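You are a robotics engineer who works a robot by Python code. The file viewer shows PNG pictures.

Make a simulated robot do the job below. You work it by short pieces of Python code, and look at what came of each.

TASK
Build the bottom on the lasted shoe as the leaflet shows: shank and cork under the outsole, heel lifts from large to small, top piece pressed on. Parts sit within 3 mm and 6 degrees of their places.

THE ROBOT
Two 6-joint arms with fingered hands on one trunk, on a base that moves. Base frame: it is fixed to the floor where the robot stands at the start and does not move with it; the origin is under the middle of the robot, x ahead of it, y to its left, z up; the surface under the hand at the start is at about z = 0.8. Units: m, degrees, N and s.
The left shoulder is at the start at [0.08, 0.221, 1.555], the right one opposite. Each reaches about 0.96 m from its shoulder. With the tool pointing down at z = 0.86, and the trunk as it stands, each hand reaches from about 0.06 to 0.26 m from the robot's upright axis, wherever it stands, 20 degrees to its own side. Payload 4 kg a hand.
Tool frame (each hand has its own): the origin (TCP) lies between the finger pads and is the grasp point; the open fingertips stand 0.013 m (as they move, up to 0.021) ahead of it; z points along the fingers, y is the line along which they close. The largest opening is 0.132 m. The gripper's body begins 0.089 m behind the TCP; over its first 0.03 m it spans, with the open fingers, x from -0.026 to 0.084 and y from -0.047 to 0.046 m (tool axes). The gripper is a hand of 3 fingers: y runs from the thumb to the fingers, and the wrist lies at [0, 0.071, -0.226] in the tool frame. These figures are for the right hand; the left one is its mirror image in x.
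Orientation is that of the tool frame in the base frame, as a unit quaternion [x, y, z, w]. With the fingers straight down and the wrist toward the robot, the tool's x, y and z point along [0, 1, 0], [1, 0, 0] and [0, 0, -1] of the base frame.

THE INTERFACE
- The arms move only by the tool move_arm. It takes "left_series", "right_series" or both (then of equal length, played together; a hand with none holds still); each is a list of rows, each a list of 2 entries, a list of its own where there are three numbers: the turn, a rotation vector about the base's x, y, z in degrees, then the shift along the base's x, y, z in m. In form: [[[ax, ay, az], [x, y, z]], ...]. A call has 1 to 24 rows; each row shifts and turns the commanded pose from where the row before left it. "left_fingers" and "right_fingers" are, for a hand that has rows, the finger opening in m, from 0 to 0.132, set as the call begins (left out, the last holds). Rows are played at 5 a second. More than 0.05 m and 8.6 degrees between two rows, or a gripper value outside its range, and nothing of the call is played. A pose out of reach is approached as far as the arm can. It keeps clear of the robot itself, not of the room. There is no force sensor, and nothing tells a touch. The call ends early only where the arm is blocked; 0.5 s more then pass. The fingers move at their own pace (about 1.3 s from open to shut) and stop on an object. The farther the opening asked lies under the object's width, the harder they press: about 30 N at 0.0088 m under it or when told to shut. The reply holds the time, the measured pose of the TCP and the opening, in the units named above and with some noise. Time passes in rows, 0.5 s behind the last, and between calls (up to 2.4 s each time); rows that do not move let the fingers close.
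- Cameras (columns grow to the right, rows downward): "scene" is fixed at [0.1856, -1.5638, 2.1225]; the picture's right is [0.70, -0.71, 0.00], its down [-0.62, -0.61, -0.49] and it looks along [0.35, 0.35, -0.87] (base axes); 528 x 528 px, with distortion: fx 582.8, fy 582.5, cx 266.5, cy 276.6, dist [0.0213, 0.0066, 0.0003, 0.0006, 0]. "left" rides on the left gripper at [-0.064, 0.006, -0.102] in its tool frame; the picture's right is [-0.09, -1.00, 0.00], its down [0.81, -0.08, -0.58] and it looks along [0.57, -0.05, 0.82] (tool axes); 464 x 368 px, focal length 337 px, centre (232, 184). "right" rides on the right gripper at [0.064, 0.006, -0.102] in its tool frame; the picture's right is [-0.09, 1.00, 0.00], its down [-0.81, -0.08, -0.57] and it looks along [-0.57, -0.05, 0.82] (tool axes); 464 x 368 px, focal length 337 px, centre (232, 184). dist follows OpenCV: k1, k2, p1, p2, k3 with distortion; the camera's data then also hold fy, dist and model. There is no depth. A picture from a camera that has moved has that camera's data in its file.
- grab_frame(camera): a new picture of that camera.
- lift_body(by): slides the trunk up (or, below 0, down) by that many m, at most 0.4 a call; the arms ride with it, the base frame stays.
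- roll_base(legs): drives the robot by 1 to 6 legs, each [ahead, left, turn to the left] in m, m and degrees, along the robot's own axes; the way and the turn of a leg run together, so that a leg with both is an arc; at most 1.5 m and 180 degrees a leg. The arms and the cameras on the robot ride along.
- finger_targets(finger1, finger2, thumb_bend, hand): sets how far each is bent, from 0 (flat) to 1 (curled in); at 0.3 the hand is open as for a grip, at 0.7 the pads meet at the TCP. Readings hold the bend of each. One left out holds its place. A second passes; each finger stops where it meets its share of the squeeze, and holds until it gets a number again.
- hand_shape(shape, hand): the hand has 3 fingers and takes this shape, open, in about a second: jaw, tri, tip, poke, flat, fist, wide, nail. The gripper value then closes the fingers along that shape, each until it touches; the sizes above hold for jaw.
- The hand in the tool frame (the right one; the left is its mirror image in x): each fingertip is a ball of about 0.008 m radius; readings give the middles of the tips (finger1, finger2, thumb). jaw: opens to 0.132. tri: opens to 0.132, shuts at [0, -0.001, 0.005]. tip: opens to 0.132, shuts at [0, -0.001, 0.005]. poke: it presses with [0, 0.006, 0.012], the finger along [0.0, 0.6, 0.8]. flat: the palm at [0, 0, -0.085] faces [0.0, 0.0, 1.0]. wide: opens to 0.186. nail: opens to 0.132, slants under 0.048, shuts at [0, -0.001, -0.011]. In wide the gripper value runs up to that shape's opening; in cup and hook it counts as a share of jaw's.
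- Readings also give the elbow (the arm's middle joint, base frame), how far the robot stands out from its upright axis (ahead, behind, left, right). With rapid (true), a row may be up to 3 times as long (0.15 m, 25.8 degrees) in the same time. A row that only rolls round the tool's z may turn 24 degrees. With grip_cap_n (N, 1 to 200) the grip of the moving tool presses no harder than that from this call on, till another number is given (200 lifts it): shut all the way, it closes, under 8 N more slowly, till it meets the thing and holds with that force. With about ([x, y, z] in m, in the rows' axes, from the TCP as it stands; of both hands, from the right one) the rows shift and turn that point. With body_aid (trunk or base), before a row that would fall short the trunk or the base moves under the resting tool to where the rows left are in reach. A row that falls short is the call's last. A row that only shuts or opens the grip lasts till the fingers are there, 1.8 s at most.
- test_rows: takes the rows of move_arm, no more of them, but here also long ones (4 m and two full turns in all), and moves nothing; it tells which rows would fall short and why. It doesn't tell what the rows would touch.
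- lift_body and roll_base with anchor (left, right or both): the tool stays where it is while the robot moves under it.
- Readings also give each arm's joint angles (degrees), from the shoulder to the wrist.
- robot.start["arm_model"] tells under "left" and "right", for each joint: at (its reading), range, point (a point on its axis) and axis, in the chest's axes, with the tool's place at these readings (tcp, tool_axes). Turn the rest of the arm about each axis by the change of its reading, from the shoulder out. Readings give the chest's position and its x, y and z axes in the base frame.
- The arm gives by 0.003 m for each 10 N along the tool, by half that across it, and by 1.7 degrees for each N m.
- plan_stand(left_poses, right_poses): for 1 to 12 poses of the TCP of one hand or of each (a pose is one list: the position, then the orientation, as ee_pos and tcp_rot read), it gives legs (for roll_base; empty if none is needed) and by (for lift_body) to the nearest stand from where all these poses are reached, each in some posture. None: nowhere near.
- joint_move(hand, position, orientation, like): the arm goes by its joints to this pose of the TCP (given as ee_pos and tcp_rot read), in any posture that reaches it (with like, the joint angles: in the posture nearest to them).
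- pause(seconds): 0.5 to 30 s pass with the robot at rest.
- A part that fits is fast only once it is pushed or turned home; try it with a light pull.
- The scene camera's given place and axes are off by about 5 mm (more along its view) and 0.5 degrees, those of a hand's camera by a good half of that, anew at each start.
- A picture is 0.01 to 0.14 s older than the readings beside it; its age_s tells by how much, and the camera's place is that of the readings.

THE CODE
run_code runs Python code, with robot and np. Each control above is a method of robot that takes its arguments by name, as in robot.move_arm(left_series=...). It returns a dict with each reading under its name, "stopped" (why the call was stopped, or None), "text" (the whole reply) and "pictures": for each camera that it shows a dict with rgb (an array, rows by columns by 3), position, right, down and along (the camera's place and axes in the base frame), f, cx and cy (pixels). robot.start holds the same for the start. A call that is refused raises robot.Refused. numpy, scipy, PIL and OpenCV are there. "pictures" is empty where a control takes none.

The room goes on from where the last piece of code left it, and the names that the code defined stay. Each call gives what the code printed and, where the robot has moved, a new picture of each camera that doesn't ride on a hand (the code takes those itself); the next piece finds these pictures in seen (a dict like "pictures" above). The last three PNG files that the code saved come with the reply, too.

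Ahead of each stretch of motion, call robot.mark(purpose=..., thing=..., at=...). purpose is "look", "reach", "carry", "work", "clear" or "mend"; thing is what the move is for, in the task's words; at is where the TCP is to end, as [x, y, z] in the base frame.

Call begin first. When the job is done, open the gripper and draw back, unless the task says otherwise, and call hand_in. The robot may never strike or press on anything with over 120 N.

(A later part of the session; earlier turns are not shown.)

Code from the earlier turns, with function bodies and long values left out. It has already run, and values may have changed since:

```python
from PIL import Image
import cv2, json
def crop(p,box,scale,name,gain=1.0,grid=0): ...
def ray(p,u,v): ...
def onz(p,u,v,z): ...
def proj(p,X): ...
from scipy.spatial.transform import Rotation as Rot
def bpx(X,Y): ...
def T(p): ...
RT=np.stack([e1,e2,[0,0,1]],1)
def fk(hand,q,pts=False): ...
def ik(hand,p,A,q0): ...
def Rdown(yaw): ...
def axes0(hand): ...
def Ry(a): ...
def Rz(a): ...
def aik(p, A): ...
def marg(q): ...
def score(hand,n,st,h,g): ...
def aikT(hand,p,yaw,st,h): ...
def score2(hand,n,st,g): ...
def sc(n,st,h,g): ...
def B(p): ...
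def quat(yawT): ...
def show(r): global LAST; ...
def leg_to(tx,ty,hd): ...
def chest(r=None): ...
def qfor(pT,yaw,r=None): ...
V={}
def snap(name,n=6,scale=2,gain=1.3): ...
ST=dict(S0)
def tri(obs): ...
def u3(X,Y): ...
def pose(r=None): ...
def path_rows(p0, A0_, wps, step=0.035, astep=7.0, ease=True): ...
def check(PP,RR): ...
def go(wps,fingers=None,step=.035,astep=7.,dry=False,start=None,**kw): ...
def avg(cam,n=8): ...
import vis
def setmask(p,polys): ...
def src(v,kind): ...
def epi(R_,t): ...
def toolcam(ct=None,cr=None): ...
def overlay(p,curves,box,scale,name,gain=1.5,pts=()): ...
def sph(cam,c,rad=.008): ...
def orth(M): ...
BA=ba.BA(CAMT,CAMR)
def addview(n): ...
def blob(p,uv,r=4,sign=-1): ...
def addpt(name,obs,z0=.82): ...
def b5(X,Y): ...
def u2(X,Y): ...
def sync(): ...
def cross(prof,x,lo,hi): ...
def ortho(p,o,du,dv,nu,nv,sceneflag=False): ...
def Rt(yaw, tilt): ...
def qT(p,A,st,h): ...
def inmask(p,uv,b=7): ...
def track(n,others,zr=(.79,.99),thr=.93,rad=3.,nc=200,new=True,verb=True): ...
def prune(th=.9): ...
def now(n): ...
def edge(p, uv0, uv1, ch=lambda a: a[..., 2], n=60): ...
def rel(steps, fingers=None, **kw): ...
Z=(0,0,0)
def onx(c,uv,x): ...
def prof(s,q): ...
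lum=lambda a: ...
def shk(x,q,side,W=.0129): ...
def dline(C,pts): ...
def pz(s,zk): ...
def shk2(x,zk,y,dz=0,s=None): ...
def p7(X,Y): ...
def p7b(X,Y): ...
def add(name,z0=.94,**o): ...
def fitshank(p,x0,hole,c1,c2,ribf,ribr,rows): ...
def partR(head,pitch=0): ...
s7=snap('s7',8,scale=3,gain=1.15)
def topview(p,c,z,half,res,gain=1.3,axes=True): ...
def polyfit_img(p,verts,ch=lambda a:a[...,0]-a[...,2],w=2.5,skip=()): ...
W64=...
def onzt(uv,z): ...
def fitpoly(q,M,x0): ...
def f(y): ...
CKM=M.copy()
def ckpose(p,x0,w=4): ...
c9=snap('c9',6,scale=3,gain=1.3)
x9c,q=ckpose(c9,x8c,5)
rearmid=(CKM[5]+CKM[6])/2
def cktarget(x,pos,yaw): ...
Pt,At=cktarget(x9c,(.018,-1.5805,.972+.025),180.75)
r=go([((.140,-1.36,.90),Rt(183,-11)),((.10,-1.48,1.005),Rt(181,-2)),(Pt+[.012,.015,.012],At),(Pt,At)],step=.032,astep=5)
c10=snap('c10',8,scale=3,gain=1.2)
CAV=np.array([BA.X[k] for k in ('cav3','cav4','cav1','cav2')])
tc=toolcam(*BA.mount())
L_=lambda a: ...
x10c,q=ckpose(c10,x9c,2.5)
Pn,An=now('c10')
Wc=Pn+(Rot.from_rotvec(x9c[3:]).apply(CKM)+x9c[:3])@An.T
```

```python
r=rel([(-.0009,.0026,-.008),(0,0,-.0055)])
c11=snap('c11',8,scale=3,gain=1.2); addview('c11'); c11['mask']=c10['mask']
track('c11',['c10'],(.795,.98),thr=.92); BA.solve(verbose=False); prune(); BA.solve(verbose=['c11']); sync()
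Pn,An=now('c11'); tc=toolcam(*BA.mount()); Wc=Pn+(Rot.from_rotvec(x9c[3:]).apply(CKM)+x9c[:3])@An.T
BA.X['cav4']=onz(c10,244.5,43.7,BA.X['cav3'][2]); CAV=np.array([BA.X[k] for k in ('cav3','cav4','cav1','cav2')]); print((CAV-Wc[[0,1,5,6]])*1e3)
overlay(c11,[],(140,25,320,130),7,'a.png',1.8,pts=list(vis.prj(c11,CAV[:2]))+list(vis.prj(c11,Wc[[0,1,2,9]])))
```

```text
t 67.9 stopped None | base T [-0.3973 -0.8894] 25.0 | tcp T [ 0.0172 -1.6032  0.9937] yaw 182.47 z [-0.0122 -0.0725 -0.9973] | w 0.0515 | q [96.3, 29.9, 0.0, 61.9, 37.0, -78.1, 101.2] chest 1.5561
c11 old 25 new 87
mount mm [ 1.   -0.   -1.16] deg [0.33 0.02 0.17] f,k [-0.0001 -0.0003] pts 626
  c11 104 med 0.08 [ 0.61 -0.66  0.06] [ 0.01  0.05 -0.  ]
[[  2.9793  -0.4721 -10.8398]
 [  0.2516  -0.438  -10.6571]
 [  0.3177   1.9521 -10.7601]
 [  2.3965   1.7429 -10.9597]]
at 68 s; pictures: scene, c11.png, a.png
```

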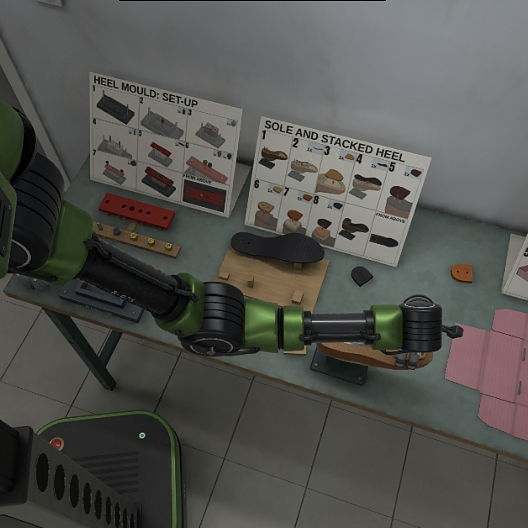

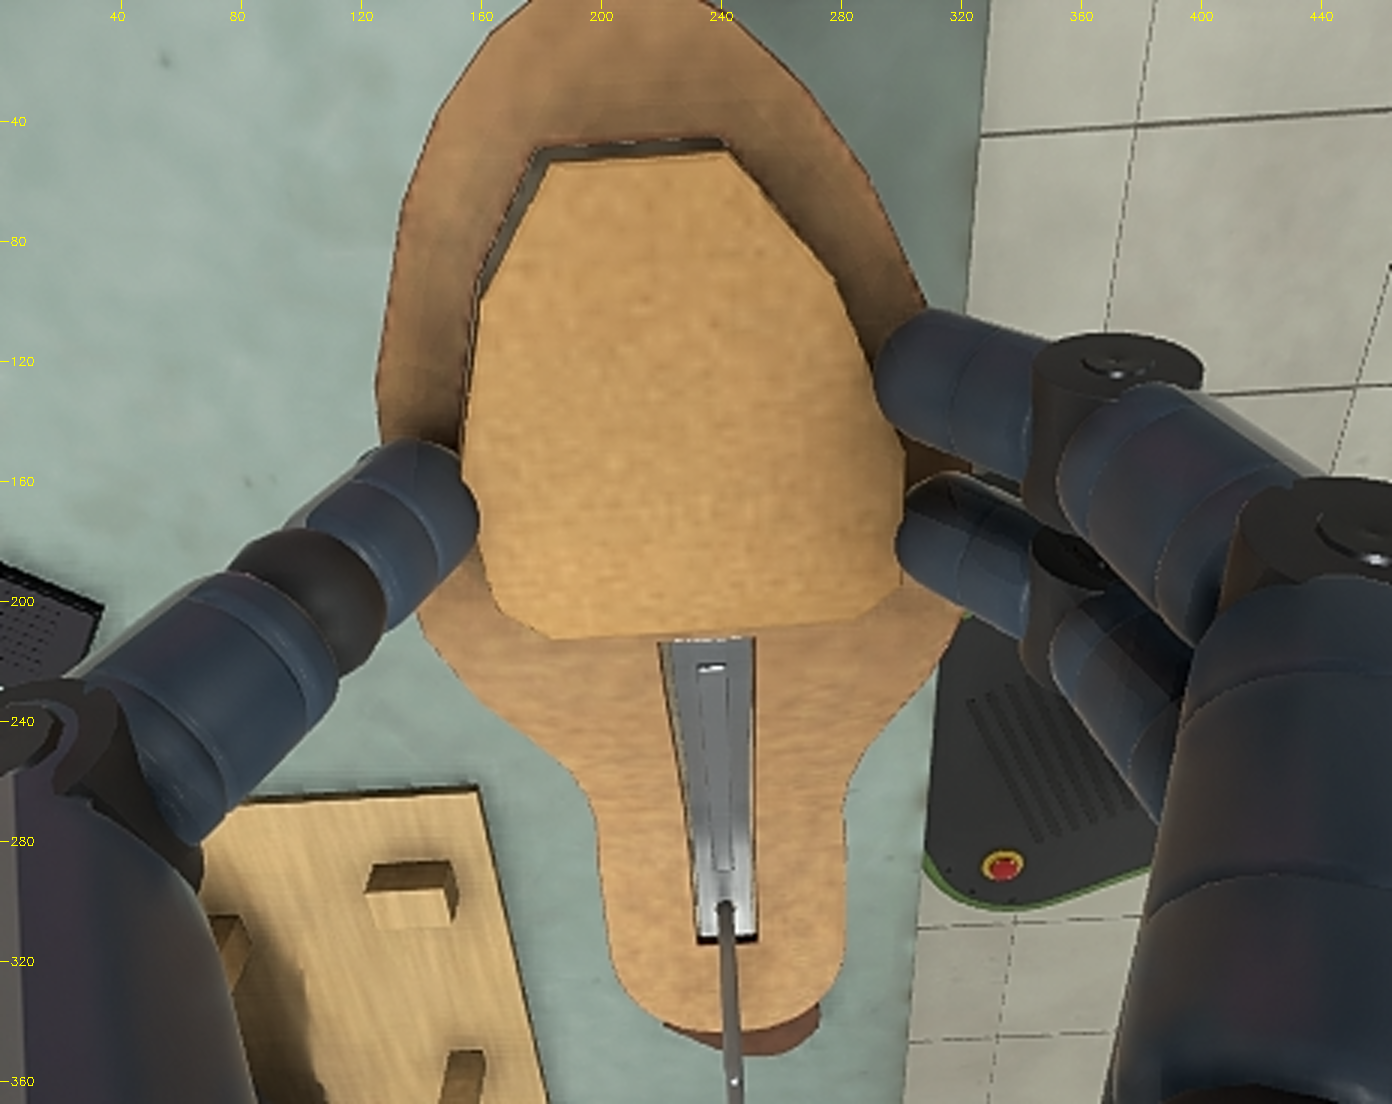

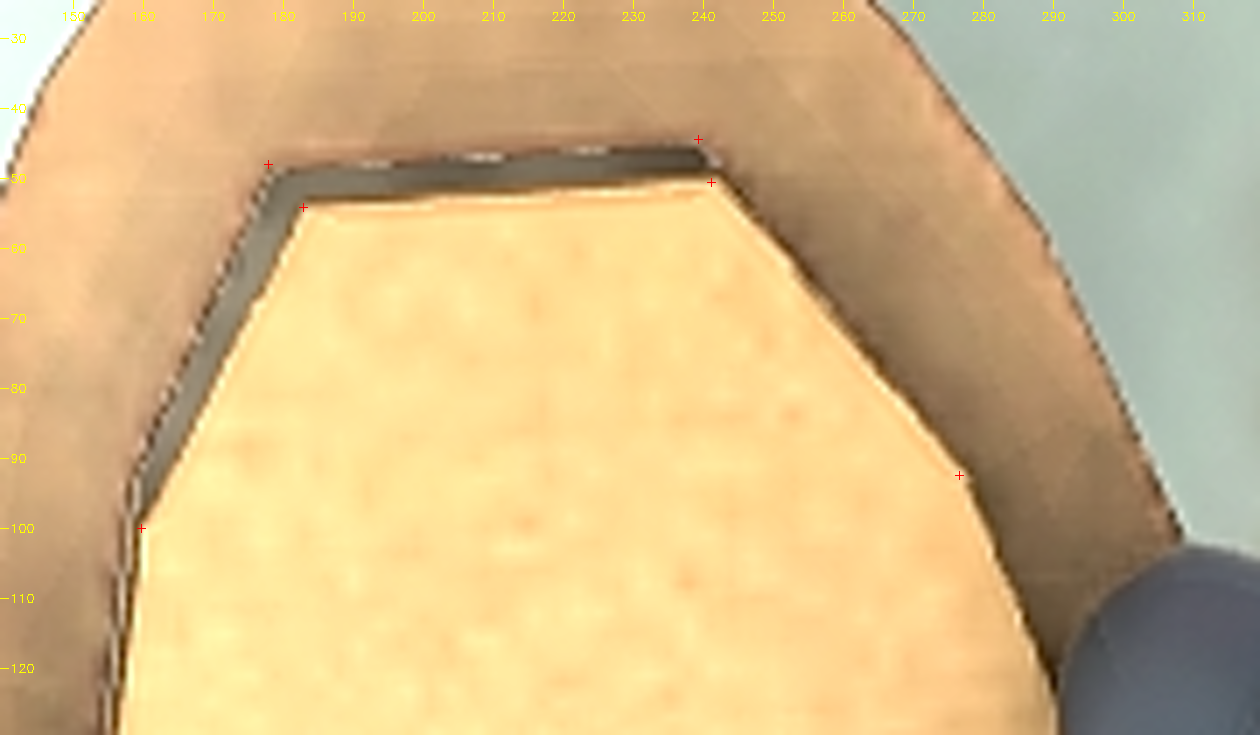

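```python
r=rel([(.0015,.0008,-.001)])
c12=snap('c12',8,scale=2,gain=1.2); addview('c12'); c12['mask']=c10['mask']
track('c12',['c11','c10'],(.795,.98),thr=.92,new=False); BA.solve(verbose=False); prune(); BA.solve(verbose=['c12']); sync()
Pn,An=now('c12'); tc=toolcam(*BA.mount()); Wc=Pn+(Rot.from_rotvec(x9c[3:]).apply(CKM)+x9c[:3])@An.T
BA.X['cav4']=onz(c10,244.5,43.7,BA.X['cav3'][2]); CAV=np.array([BA.X[k] for k in ('cav3','cav4','cav1','cav2')]); print((CAV-Wc[[0,1,5,6]])*1e3)
overlay(c12,[],(140,25,320,130),7,'a.png',1.8,pts=list(vis.prj(c12,CAV[:2]))+list(vis.prj(c12,Wc[[0,1,2,9]])))
```

```text
t 68.2 stopped None | base T [-0.3973 -0.8894] 25.0 | tcp T [ 0.0174 -1.6032  0.9937] yaw 182.31 z [-0.0156 -0.0747 -0.9971] | w 0.0515 | q [96.2, 29.9, 0.0, 61.7, 37.0, -78.0, 101.2] chest 1.5558
c12 old 92 new 0
mount mm [ 1.08  0.01 -1.22] deg [0.34 0.02 0.17] f,k [-0.0001 -0.0003] pts 626
  c12 90 med 0.1 [ 0.25 -0.43 -0.68] [ 0.06 -0.06  0.08]
[[ 3.0256 -0.6797 -9.8366]
 [ 0.3028 -0.6387 -9.6511]
 [ 0.4435  1.736  -9.7188]
 [ 2.4876  1.5272 -9.9244]]
at 68 s; pictures: scene, c12.png, a.png
```

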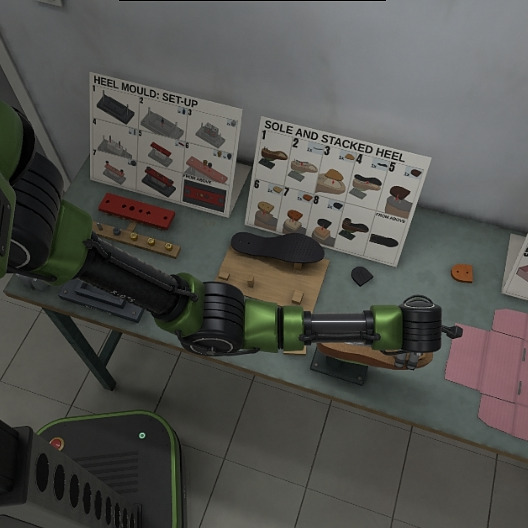

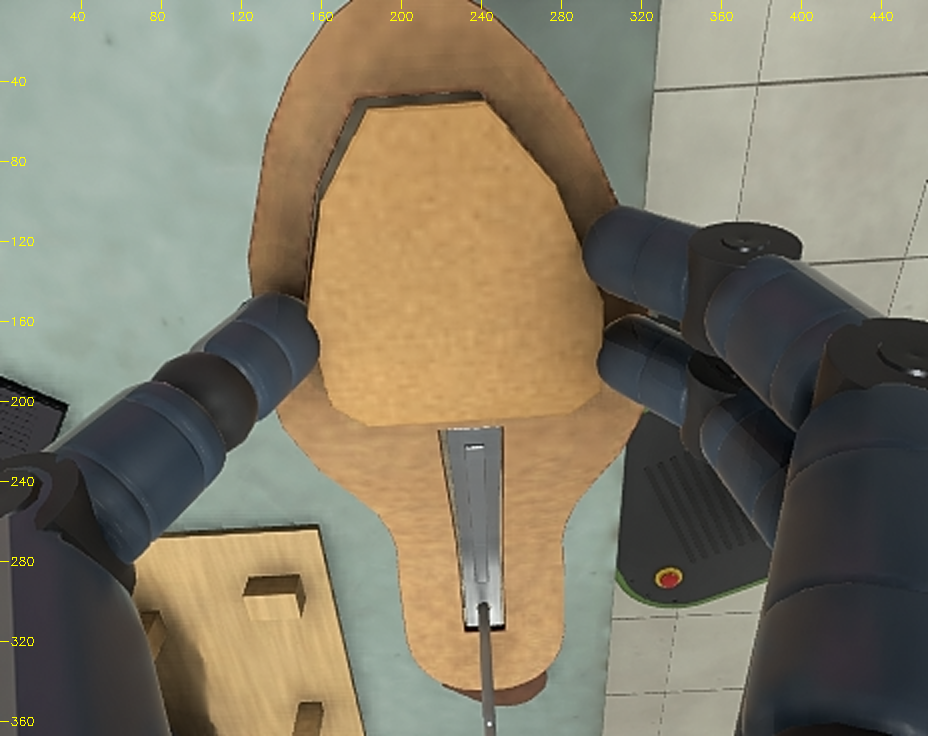

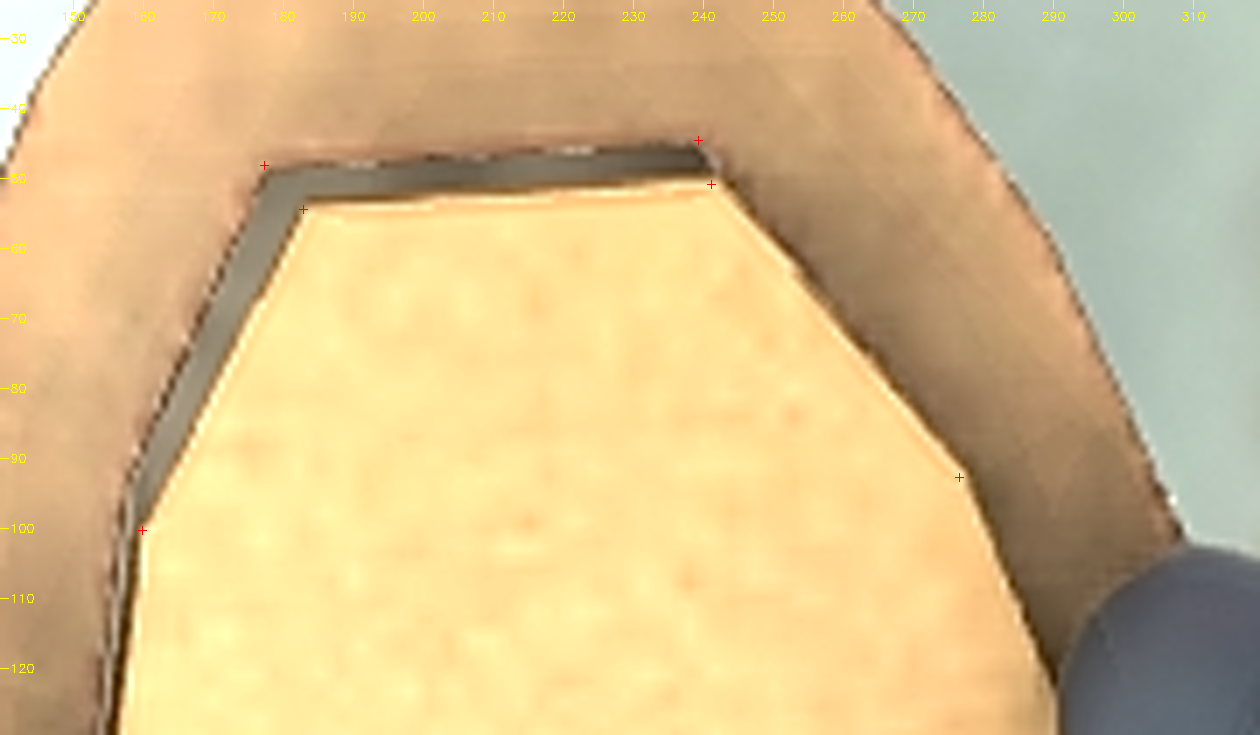

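```python
r=robot.pause(seconds=.5); show(r); print(r['right_fingertips'])
def ckcheck(n,prev):
    global Wc,CAV
    p=snap(n,8,scale=2,gain=1.2); addview(n); p['mask']=c10['mask']
    track(n,prev,(.795,.98),thr=.92,new=False); BA.solve(verbose=False); prune(); BA.solve(verbose=[n]); sync()
    Pn,An=now(n); Wc=Pn+(Rot.from_rotvec(x9c[3:]).apply(CKM)+x9c[:3])@An.T
    BA.X['cav4']=onz(c10,244.5,43.7,BA.X['cav3'][2]); CAV=np.array([BA.X[k] for k in ('cav3','cav4','cav1','cav2')]); print((CAV-Wc[[0,1,5,6]])*1e3)
    overlay(p,[],(140,25,320,130),7,'a.png',1.8,pts=list(vis.prj(p,CAV[:2]))+list(vis.prj(p,Wc[[0,1,2,9]])))
ckcheck('c13',['c11','c10'])
```

```text
t 68.7 stopped None | base T [-0.3974 -0.8894] 25.0 | tcp T [ 0.0177 -1.6031  0.9936] yaw 182.31 z [-0.0178 -0.0714 -0.9973] | w 0.0515 | q [96.1, 30.0, 0.0, 61.6, 36.9, -77.9, 101.2] chest 1.5558
[[0.0119, 0.0326, 0.0044], [-0.0117, 0.0359, 0.0049], [-0.0005, -0.033, 0.0047]]
c13 old 105 new 0
mount mm [ 1.12 -0.   -1.23] deg [0.35 0.02 0.17] f,k [-0.0001 -0.0003] pts 626
  c13 102 med 0.08 [-0.07 -0.14 -0.29] [-0.05 -0.06  0.07]
[[ 2.5622 -0.787  -9.752 ]
 [-0.1683 -0.751  -9.5908]
 [-0.0223  1.6085 -9.6778]
 [ 2.0286  1.4156 -9.8309]]
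at 69 s; pictures: scene, c13.png, a.png
```

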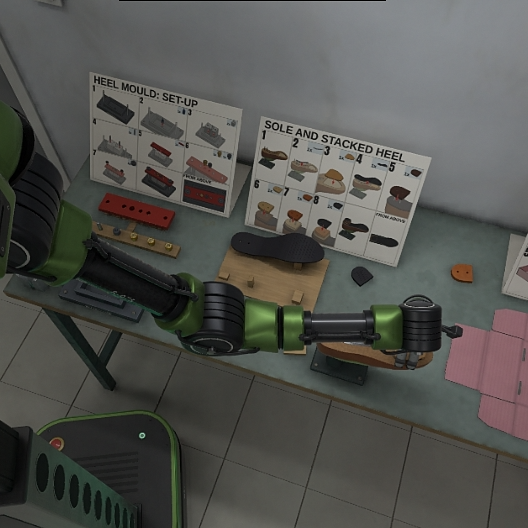

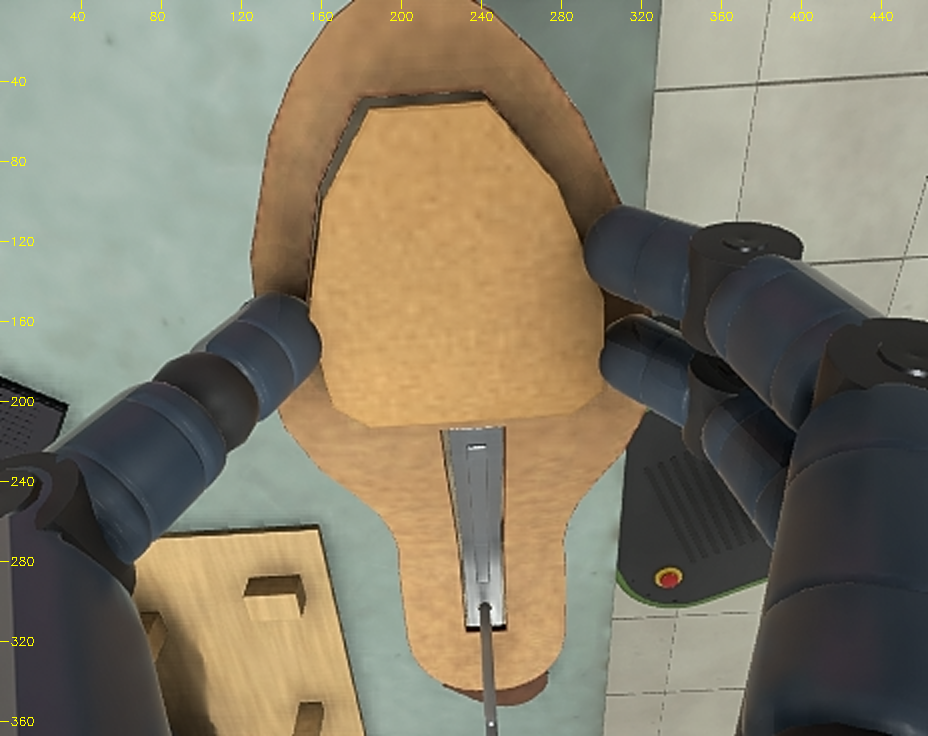

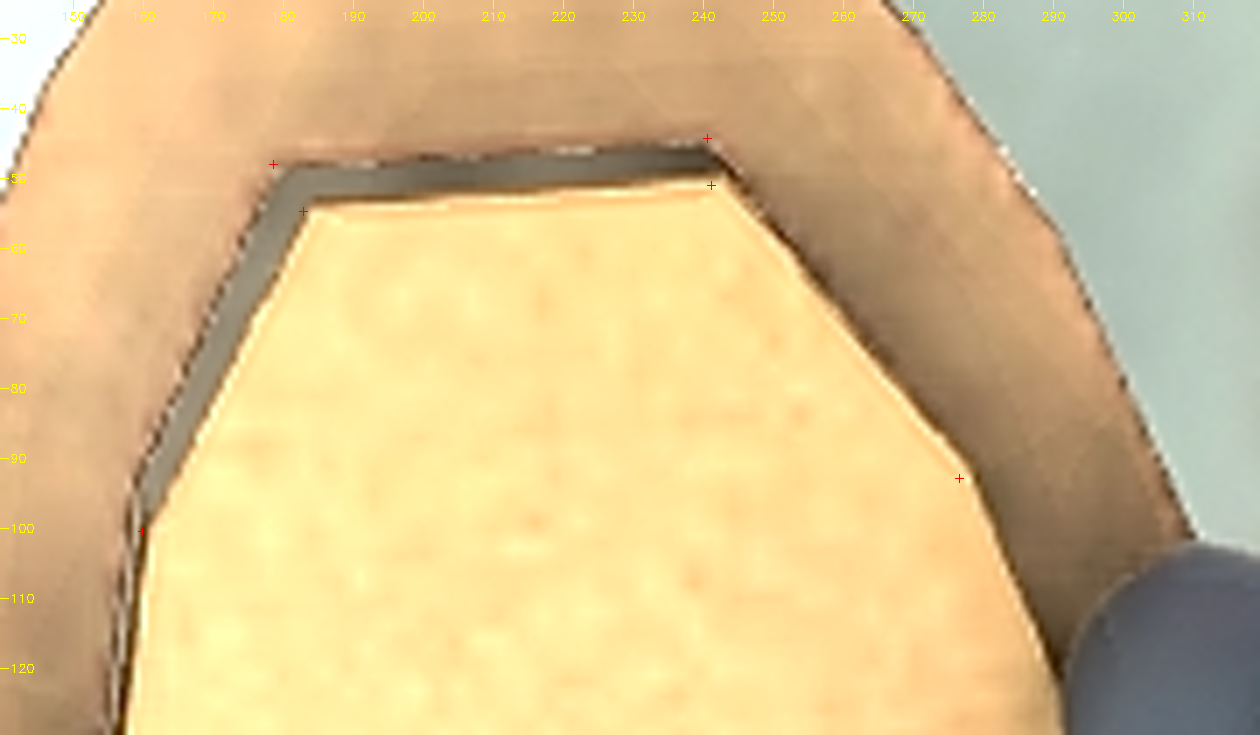

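```python
r=rel([(0,0,.002),Z,Z]); print(r['right_fingertips'])
ckcheck('c14',['c11','c10'])
```

```text
t 69.4 stopped None | base T [-0.3973 -0.8894] 25.0 | tcp T [ 0.0189 -1.6018  0.9934] yaw 182.46 z [-0.0177 -0.0714 -0.9973] | w 0.0515 | q [96.0, 29.9, 0.0, 61.8, 36.9, -78.0, 101.4] chest 1.554
[[0.0119, 0.0326, 0.0044], [-0.0117, 0.0359, 0.0049], [-0.0005, -0.033, 0.0047]]
c14 old 86 new 0
mount mm [ 1.11  0.05 -1.37] deg [0.36 0.01 0.18] f,k [-0.0001 -0.0003] pts 626
  c14 79 med 0.15 [ 0.22 -1.32 -0.06] [-0.06 -0.02 -0.03]
[[ 1.2485 -1.2658 -9.6768]
 [-1.4652 -1.2201 -9.522 ]
 [-1.2798  1.0788 -9.6491]
 [ 0.7439  0.8669 -9.7884]]
at 69 s; pictures: scene, c14.png, a.png
```

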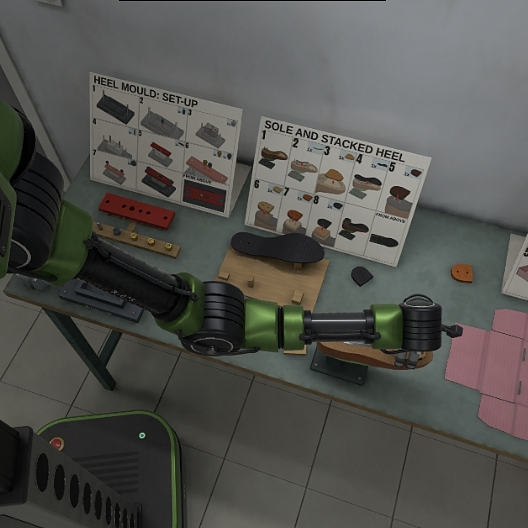

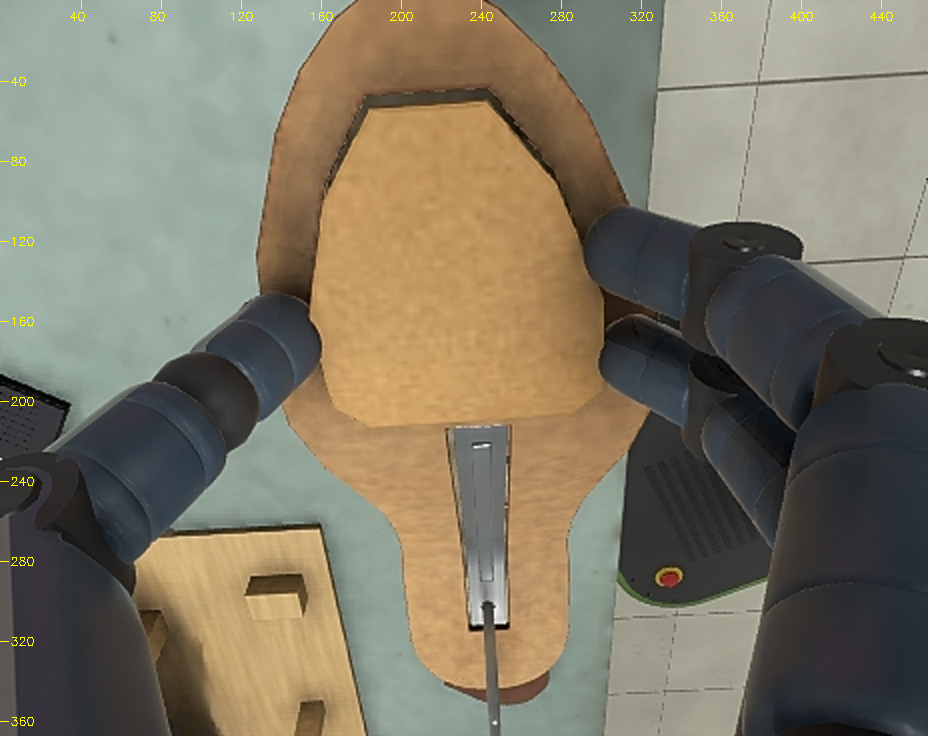

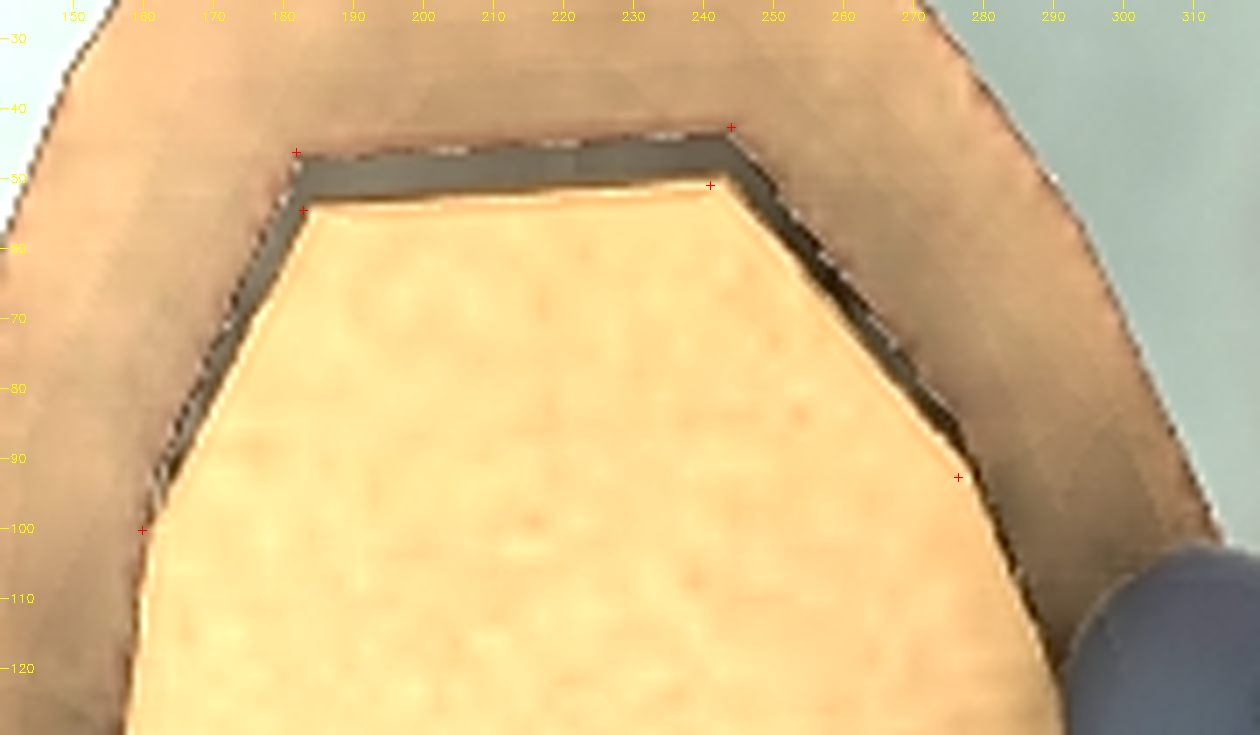

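```python
robot.mark(purpose='clear',thing='cork',at=B((.02,-1.60,1.02)).tolist())
r=rel([Z],fingers=.066)
r=rel([(0,0,.01),(0,0,.016),(0,0,.004)]); print(r['right_fingertips'])
c15=snap('c15',8,scale=3,gain=1.2); addview('c15')
```

```text
t 70.8 stopped None | base T [-0.3973 -0.8894] 25.0 | tcp T [ 0.0184 -1.6018  0.9934] yaw 182.46 z [-0.0177 -0.0714 -0.9973] | w 0.0654 | q [96.1, 29.8, 0.0, 61.9, 36.9, -78.0, 101.3] chest 1.5541
t 71.8 stopped None | base T [-0.3973 -0.8894] 25.0 | tcp T [ 0.0197 -1.6022  1.0236] yaw 182.31 z [-0.0156 -0.0747 -0.9971] | w 0.0646 | q [96.1, 29.6, 0.0, 67.3, 36.4, -82.1, 104.4] chest 1.5541
[[0.0128, 0.0401, 0.0043], [-0.0113, 0.041, 0.0053], [-0.0002, -0.0421, 0.0043]]
at 72 s; pictures: scene, c15.png
```

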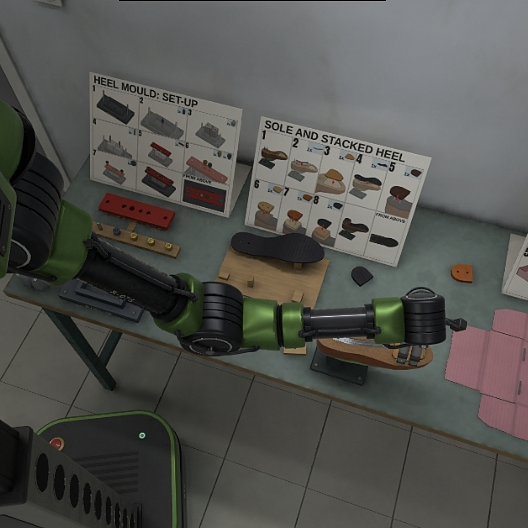

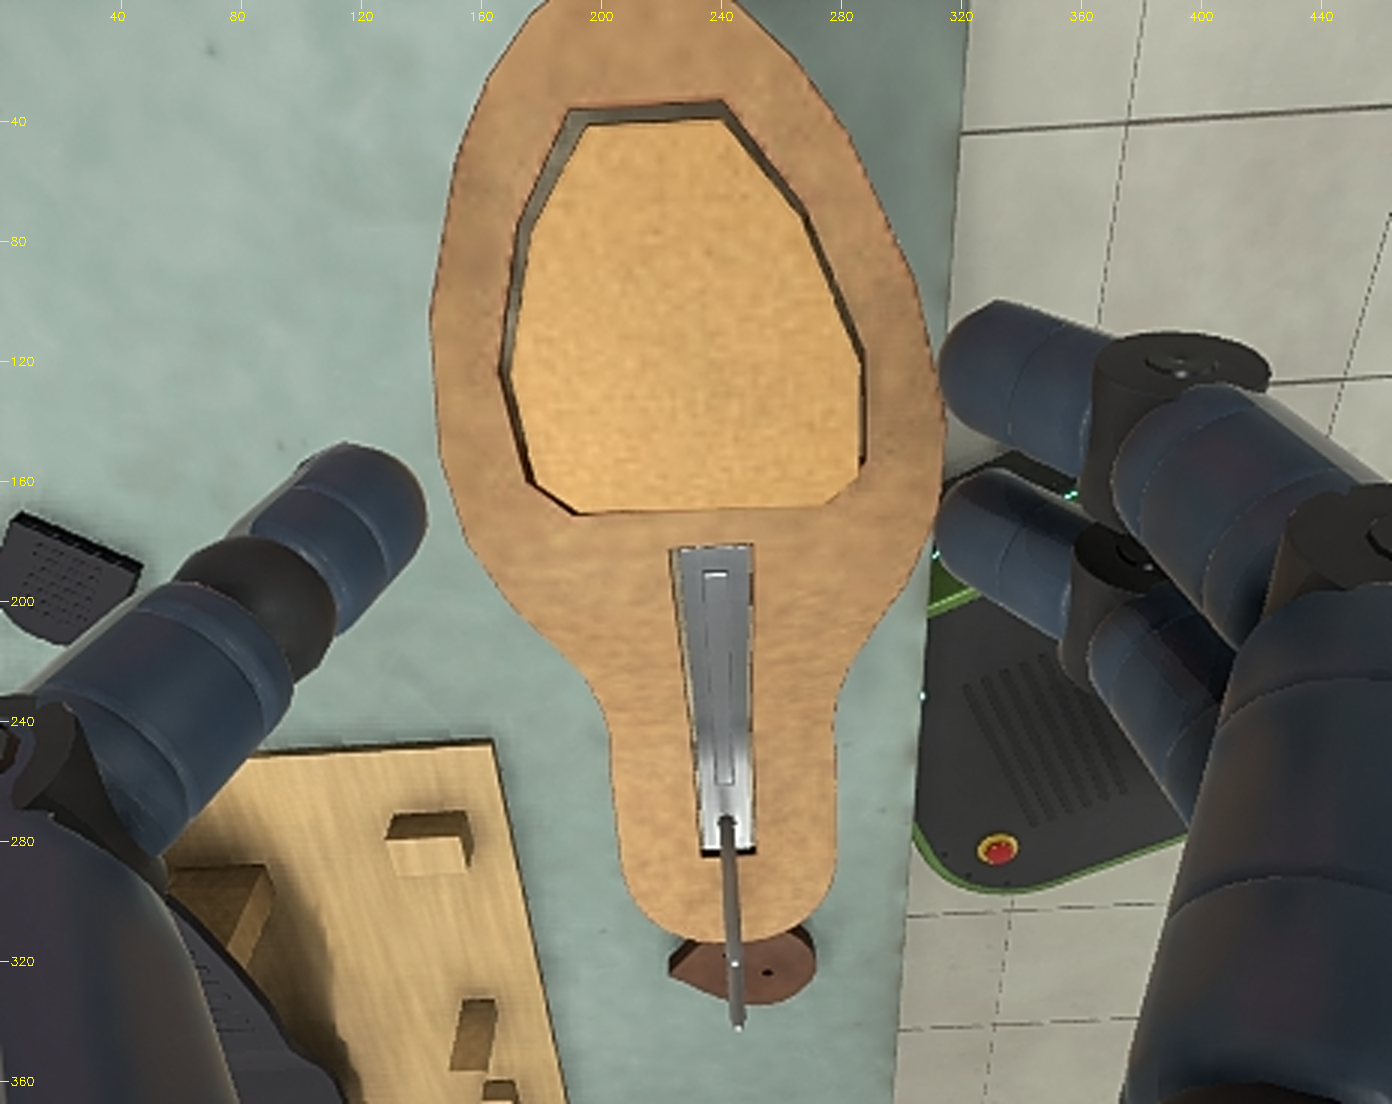

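```python
setmask(c15,W64+[[(320,0),(464,0),(464,368),(295,368)],[(220,178),(255,178),(255,345),(232,345)],[(163,30),(292,30),(292,178),(163,178)]])
add('pinF',c15=(*blob(c15,u3(735,964),2,1),.3)); add('pinR',c15=(*blob(c15,u3(738,1027),2,1),.3)); add('brown1',c15=(*blob(c15,u3(767,972),3),.25)); add('boardB',c15=(*u3(493,745),.5))
track('c15',['c11','c10','s7'],(.795,.98),thr=.92); BA.solve(verbose=False); prune(); BA.solve(verbose=['c15']); sync()
BA.X['cav4']=onz(c10,244.5,43.7,BA.X['cav3'][2]); CAV=np.array([BA.X[k] for k in ('cav3','cav4','cav1','cav2')])
tc=toolcam(*BA.mount()); Pn,An=now('c15')
q=polyfit_img(c15,[u3(*uv) for uv in ((587,126),(722,121),(802,219),(861,357),(859,476),(824,504),(580,512),(535,480),(511,372),(531,234))],L_,w=1.8)
x15=fitpoly(q,CKM,x9c+[0,0,.04,0,0,0]); Wc=Pn+(Rot.from_rotvec(x15[3:]).apply(CKM)+x15[:3])@An.T; print((Wc[[0,1,5,6]]-CAV)*1e3)
print('rear edge if flush',[onz(c15,*q[i],CAV[2,2])-CAV[j] for i,j in ((5,2),(6,3))])
overlay(c15,[],(160,125,300,195),10,'a.png',1.2,pts=list(vis.prj(c15,CAV))+list(vis.prj(c15,np.array([BA.X['gFL'],BA.X['gFR']]))))
overlay(c15,[],(160,25,300,130),10,'b.png',1.2,pts=list(vis.prj(c15,CAV)))
```

```text
c15 old 101 new 28
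mount mm [ 1.06  0.06 -1.63] deg [0.36 0.03 0.21] f,k [-0.0001 -0.0002] pts 652
  c15 125 med 0.11 [-0.12 -0.27 -0.79] [-0.04 -0.01  0.05]
res 0.25 [-0.0001 -0.0011  0.0479] [ 2.2181 -5.2463 -2.7592]
[[-2.5366  2.8761 -1.6221]
 [ 0.2905  3.0146 -0.4678]
 [ 1.1727  0.6561  1.5974]
 [-0.961   0.4756 -1.0925]]
rear edge if flush [array([0.0011, 0.0013, 0.    ]), array([-0.001 , -0.0002, -0.    ])]
at 72 s; pictures: a.png, b.png
```

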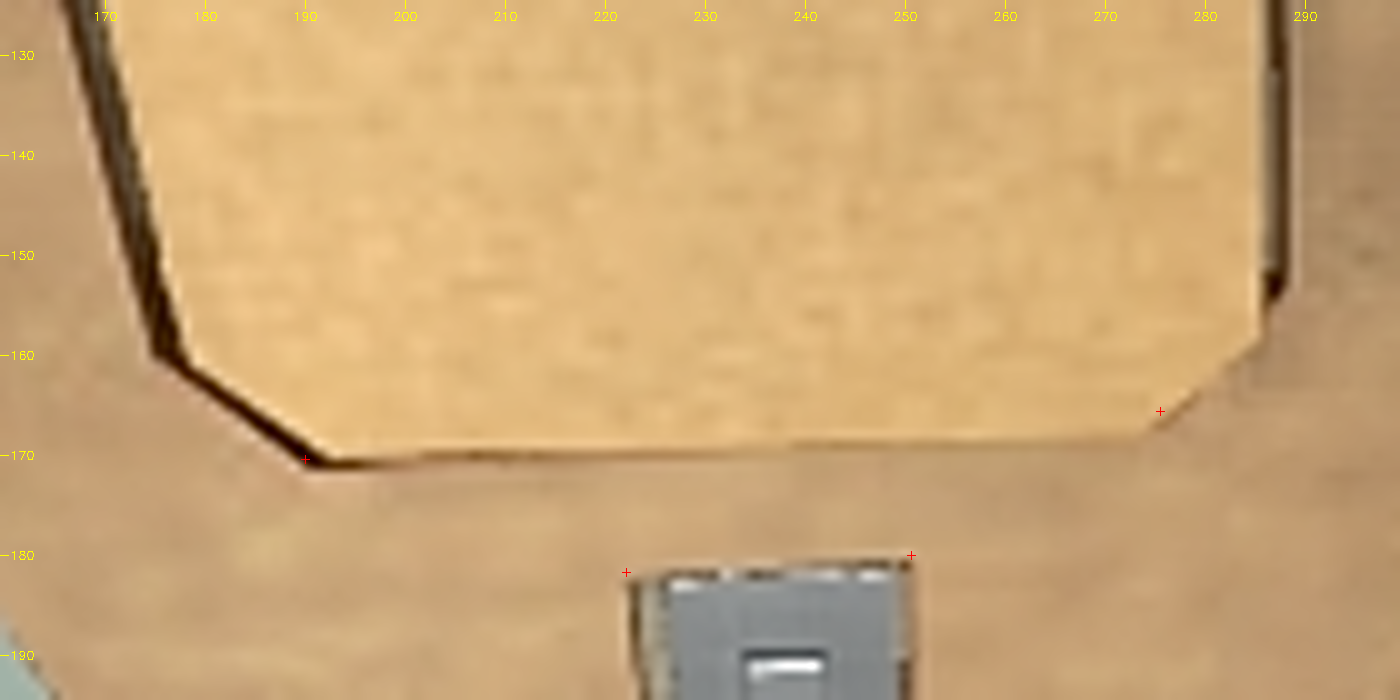

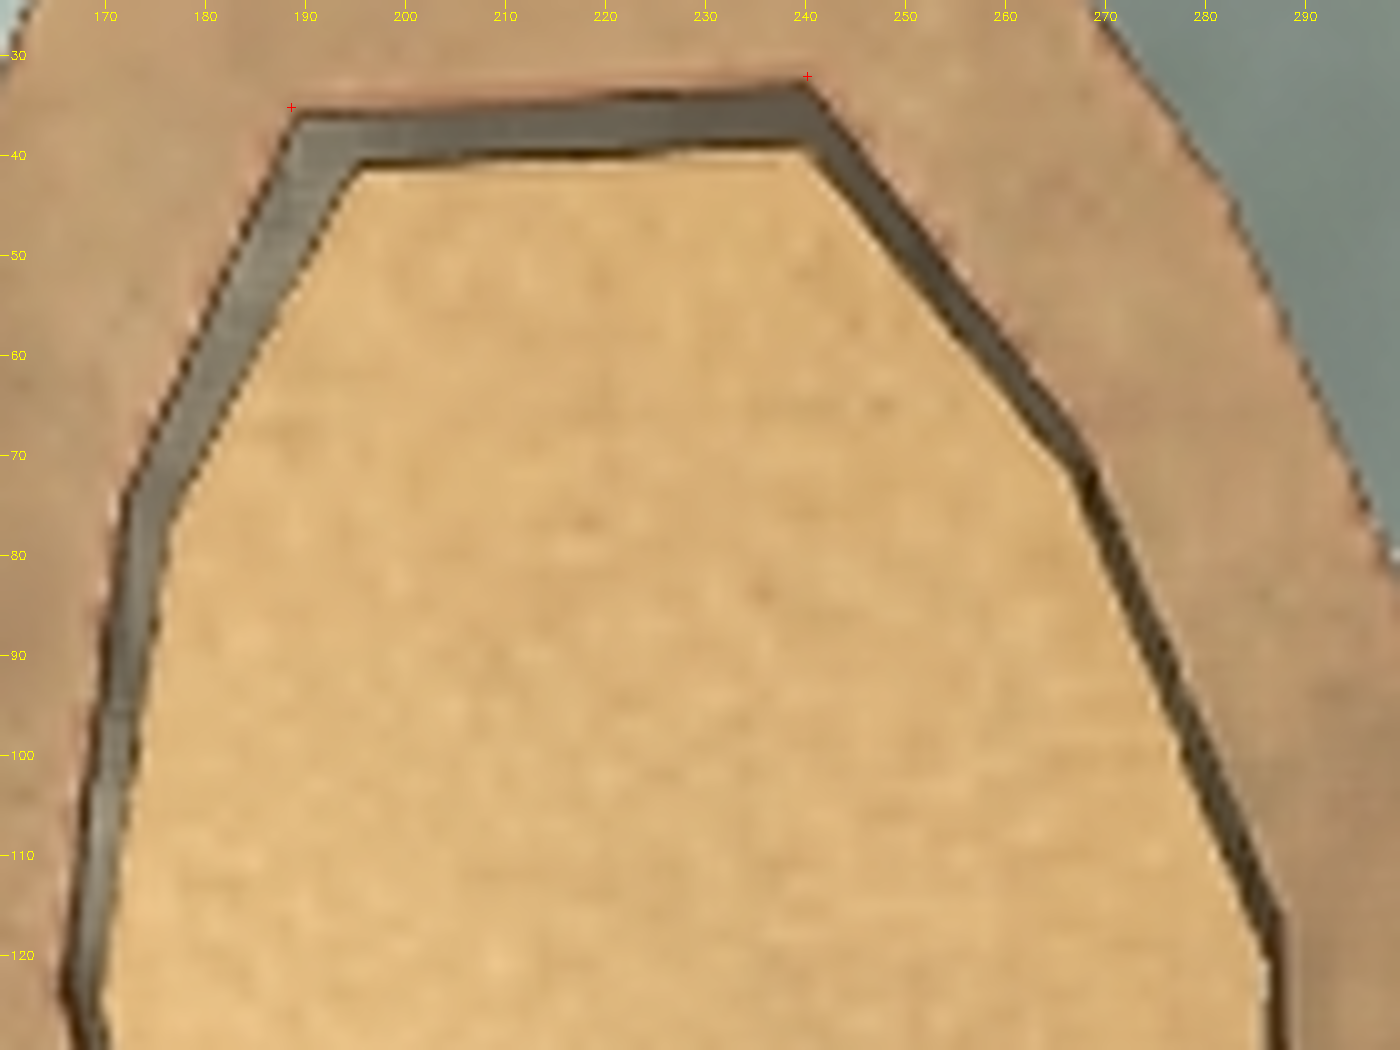

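```python
print(Wc)
pt=np.array([.006,-1.590]); ztop=Wc[4,2]*.55+Wc[3,2]*.25+Wc[7,2]*.2; print(ztop)
f2=np.array([-.0128,.0395,.0088])
Pt=np.r_[pt,ztop+.0087]-An@f2; print(Pt,Pn)
robot.mark(purpose='mend',thing='cork',at=B(Pt).tolist())
r=go([(Pt+[-.003,0,.012],An),(Pt+[0,0,-.001],An)],start=(Pn,An),step=.014)
print(r['right_fingertips'])
r=rel([(0,-.002,-.0004),(0,-.002,-.0004),Z]); print(r['right_fingertips'])
c16=snap('c16',8,scale=3,gain=1.2)
```

```text
[[ 0.0313 -1.6395  0.9686]
 [ 0.0115 -1.6394  0.9697]
 [ 0.0003 -1.6255  0.9745]
 [-0.0083 -1.6035  0.9778]
 [-0.0094 -1.5831  0.9763]
 [-0.0033 -1.5771  0.9755]
 [ 0.0394 -1.5772  0.9728]
 [ 0.046  -1.5837  0.973 ]
 [ 0.0473 -1.6034  0.9744]
 [ 0.0412 -1.6254  0.9715]]
0.9760127618701384
[ 0.0461 -1.6004  0.9937] [ 0.0192 -1.6024  1.022 ]
5 rows; margins [11, 12, 13, 14, 14, 14]
t 73.2 stopped None | base T [-0.3973 -0.8894] 25.0 | tcp T [ 0.0472 -1.6004  0.9952] yaw 182.46 z [-0.0166 -0.073  -0.9972] | w 0.0646 | q [93.4, 31.3, 0.0, 59.6, 36.5, -75.8, 103.1] chest 1.5541
[[0.0128, 0.0401, 0.0043], [-0.0113, 0.041, 0.0053], [-0.0002, -0.0421, 0.0043]]
t 74.0 stopped None | base T [-0.3973 -0.8894] 25.0 | tcp T [ 0.0474 -1.6041  0.9932] yaw 182.47 z [-0.015  -0.0719 -0.9973] | w 0.0646 | q [93.6, 32.1, 0.0, 58.1, 36.7, -75.3, 102.4] chest 1.5541
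[[0.0128, 0.0401, 0.0043], [-0.0113, 0.041, 0.0053], [-0.0002, -0.0421, 0.0043]]
at 74 s; pictures: scene, c16.png
```

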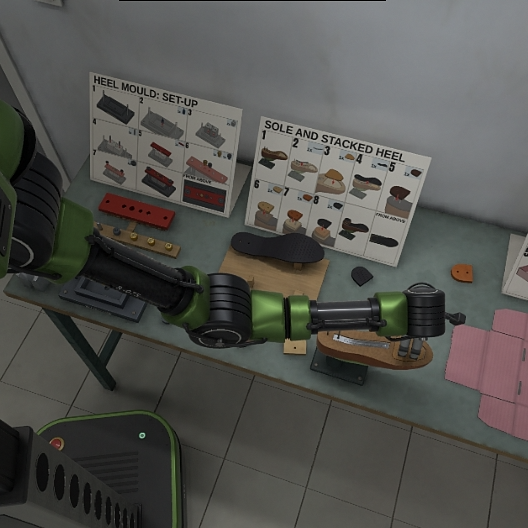

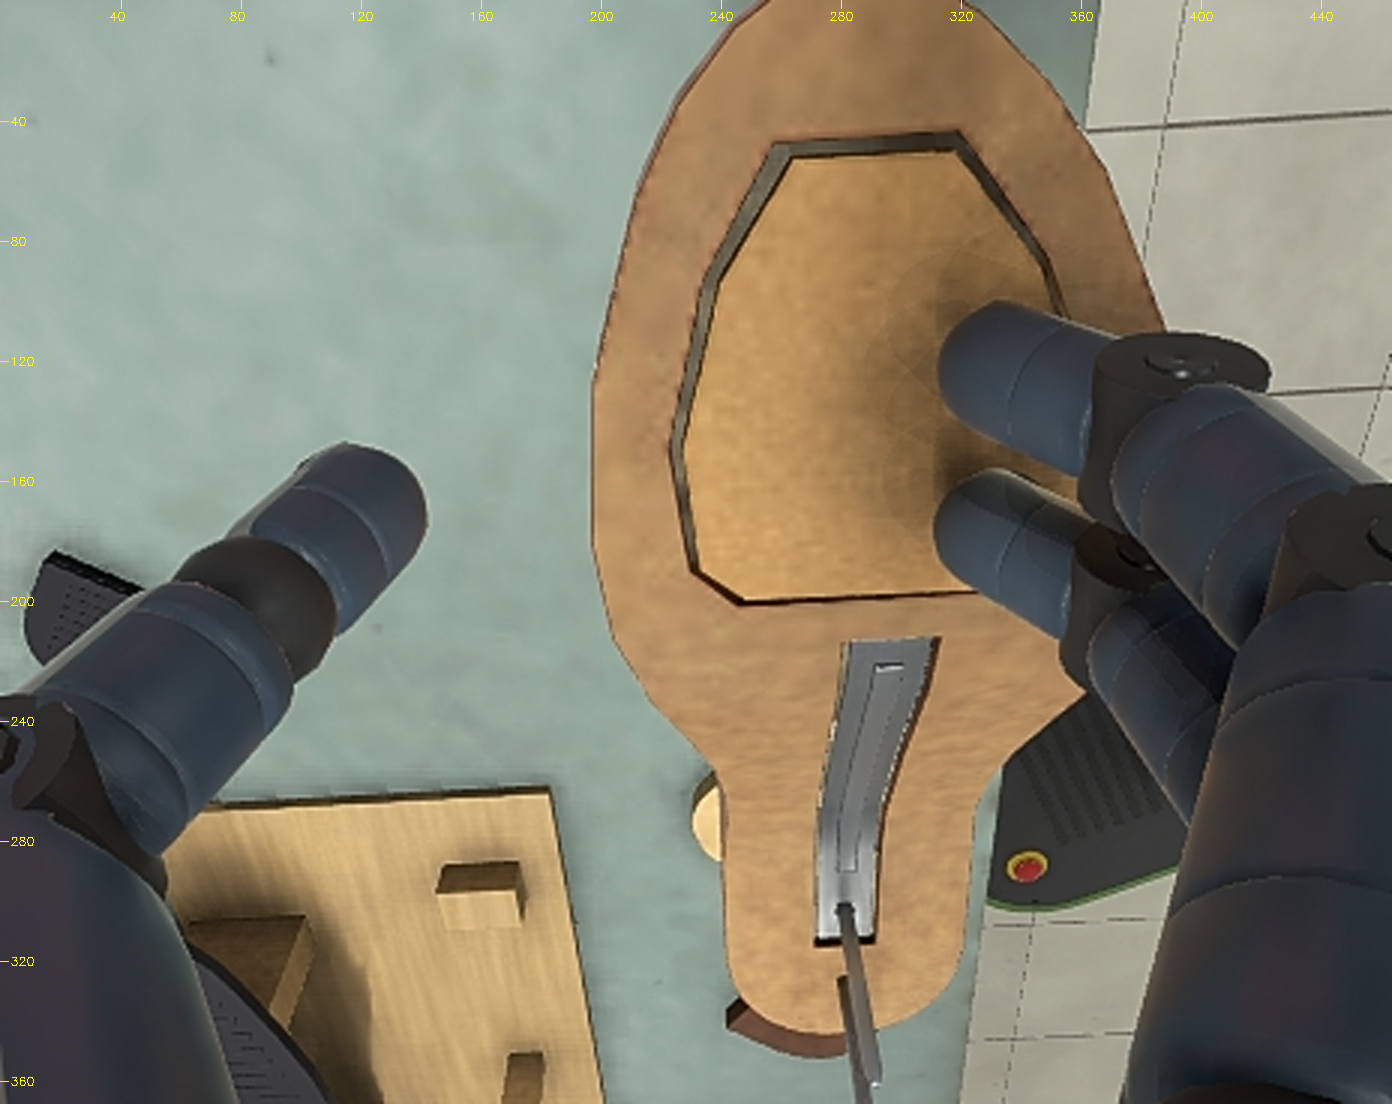

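```python
robot.mark(purpose='reach',thing='outsole',at=B((.2505,-1.225,.85)).tolist())
r=rel([(0,0,.008),(.004,.004,.016),(.008,.008,.008)])
c17=snap('c17',8,scale=3,gain=1.2); addview('c17')
setmask(c17,W64+[[(360,0),(464,0),(464,368),(320,368)]])
track('c17',['c15'],(.795,.98),thr=.92,new=False); BA.solve(verbose=False); prune(); BA.solve(verbose=['c17']); sync()
SK=np.array([-.06,.035,.051,.066,.081,.096,.11,.13,.17,.21]); SZ=np.array([0,0,.0095,.0172,.0254,.033,.038,.0415,.039,.032])
def soleview(p,res=.00025,gain=2.2):
    e2s=-1.11-np.arange(1080)*res; e1s=.31-np.arange(480)*res
    X=np.stack(np.broadcast_arrays(e1s[:,None],e2s[None],(BA.X['sole2'][2]+np.interp(BA.X['sole2'][1]-e2s,SK,SZ))[None]),-1)
    uv=proj(p,X.reshape(-1,3)).reshape(480,1080,2).astype(np.float32); im=np.clip(cv2.remap(p['rgb'].astype(np.float32),uv[...,0],uv[...,1],cv2.INTER_CUBIC)*gain,0,255).astype(np.uint8)
    for y_ in np.arange(-1.12,-1.38,-.02): x=int((-1.11-y_)/res); cv2.line(im,(x,0),(x,10),(255,255,0)); cv2.putText(im,f'{y_:.2f}',(x-20,24),0,.4,(255,255,0))
    for x_ in np.arange(.2,.31,.01): y=int((.31-x_)/res); cv2.line(im,(0,y),(10,y),(255,255,0)); cv2.putText(im,f'{x_:.2f}',(12,y+4),0,.4,(255,255,0))
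    return im
Image.fromarray(np.vstack([soleview(V['v1']),soleview(ST)])).save('a.png')
c,C=chest()
for tl in (14,17,20,23,26):
    print(tl,[int(marg(aik(C.T@(B((.2505,-1.226,z))-c),C.T@RT@Rt(yw,tl)))) for yw in (180.4,183) for z in (.85,.9)],[np.round(aik(C.T@(B((.2505,-1.226,.85))-c),C.T@RT@Rt(180.4,tl)))])
```

```text
t 75.1 stopped None | base T [-0.3973 -0.8894] 25.0 | tcp T [ 0.0581 -1.5919  1.0255] yaw 182.47 z [-0.015  -0.0719 -0.9973] | w 0.0646 | q [92.1, 30.4, 0.0, 66.3, 35.4, -79.6, 107.6] chest 1.5541
c17 old 77 new 0
mount mm [ 1.08  0.05 -1.7 ] deg [0.38 0.04 0.21] f,k [-0.0001 -0.    ] pts 652
  c17 71 med 0.15 [-0.41 -0.74 -0.57] [-0.12  0.08 -0.01]
14 [12, 12, 18, 17] [array([ 40.,  10.,  65.,  -0., -33., 159.])]
17 [8, 10, 14, 14] [array([ 39.,  10.,  65.,  -6., -32., 163.])]
20 [4, 7, 10, 12] [array([ 37.,  10.,  65., -12., -31., 168.])]
23 [0, 4, 5, 9] [array([ 36.,  10.,  64., -19., -30., 173.])]
26 [-5, 0, 0, 5] [array([ 35.,  10.,  63., -26., -30., 178.])]
at 75 s; pictures: scene, c17.png, a.png
```

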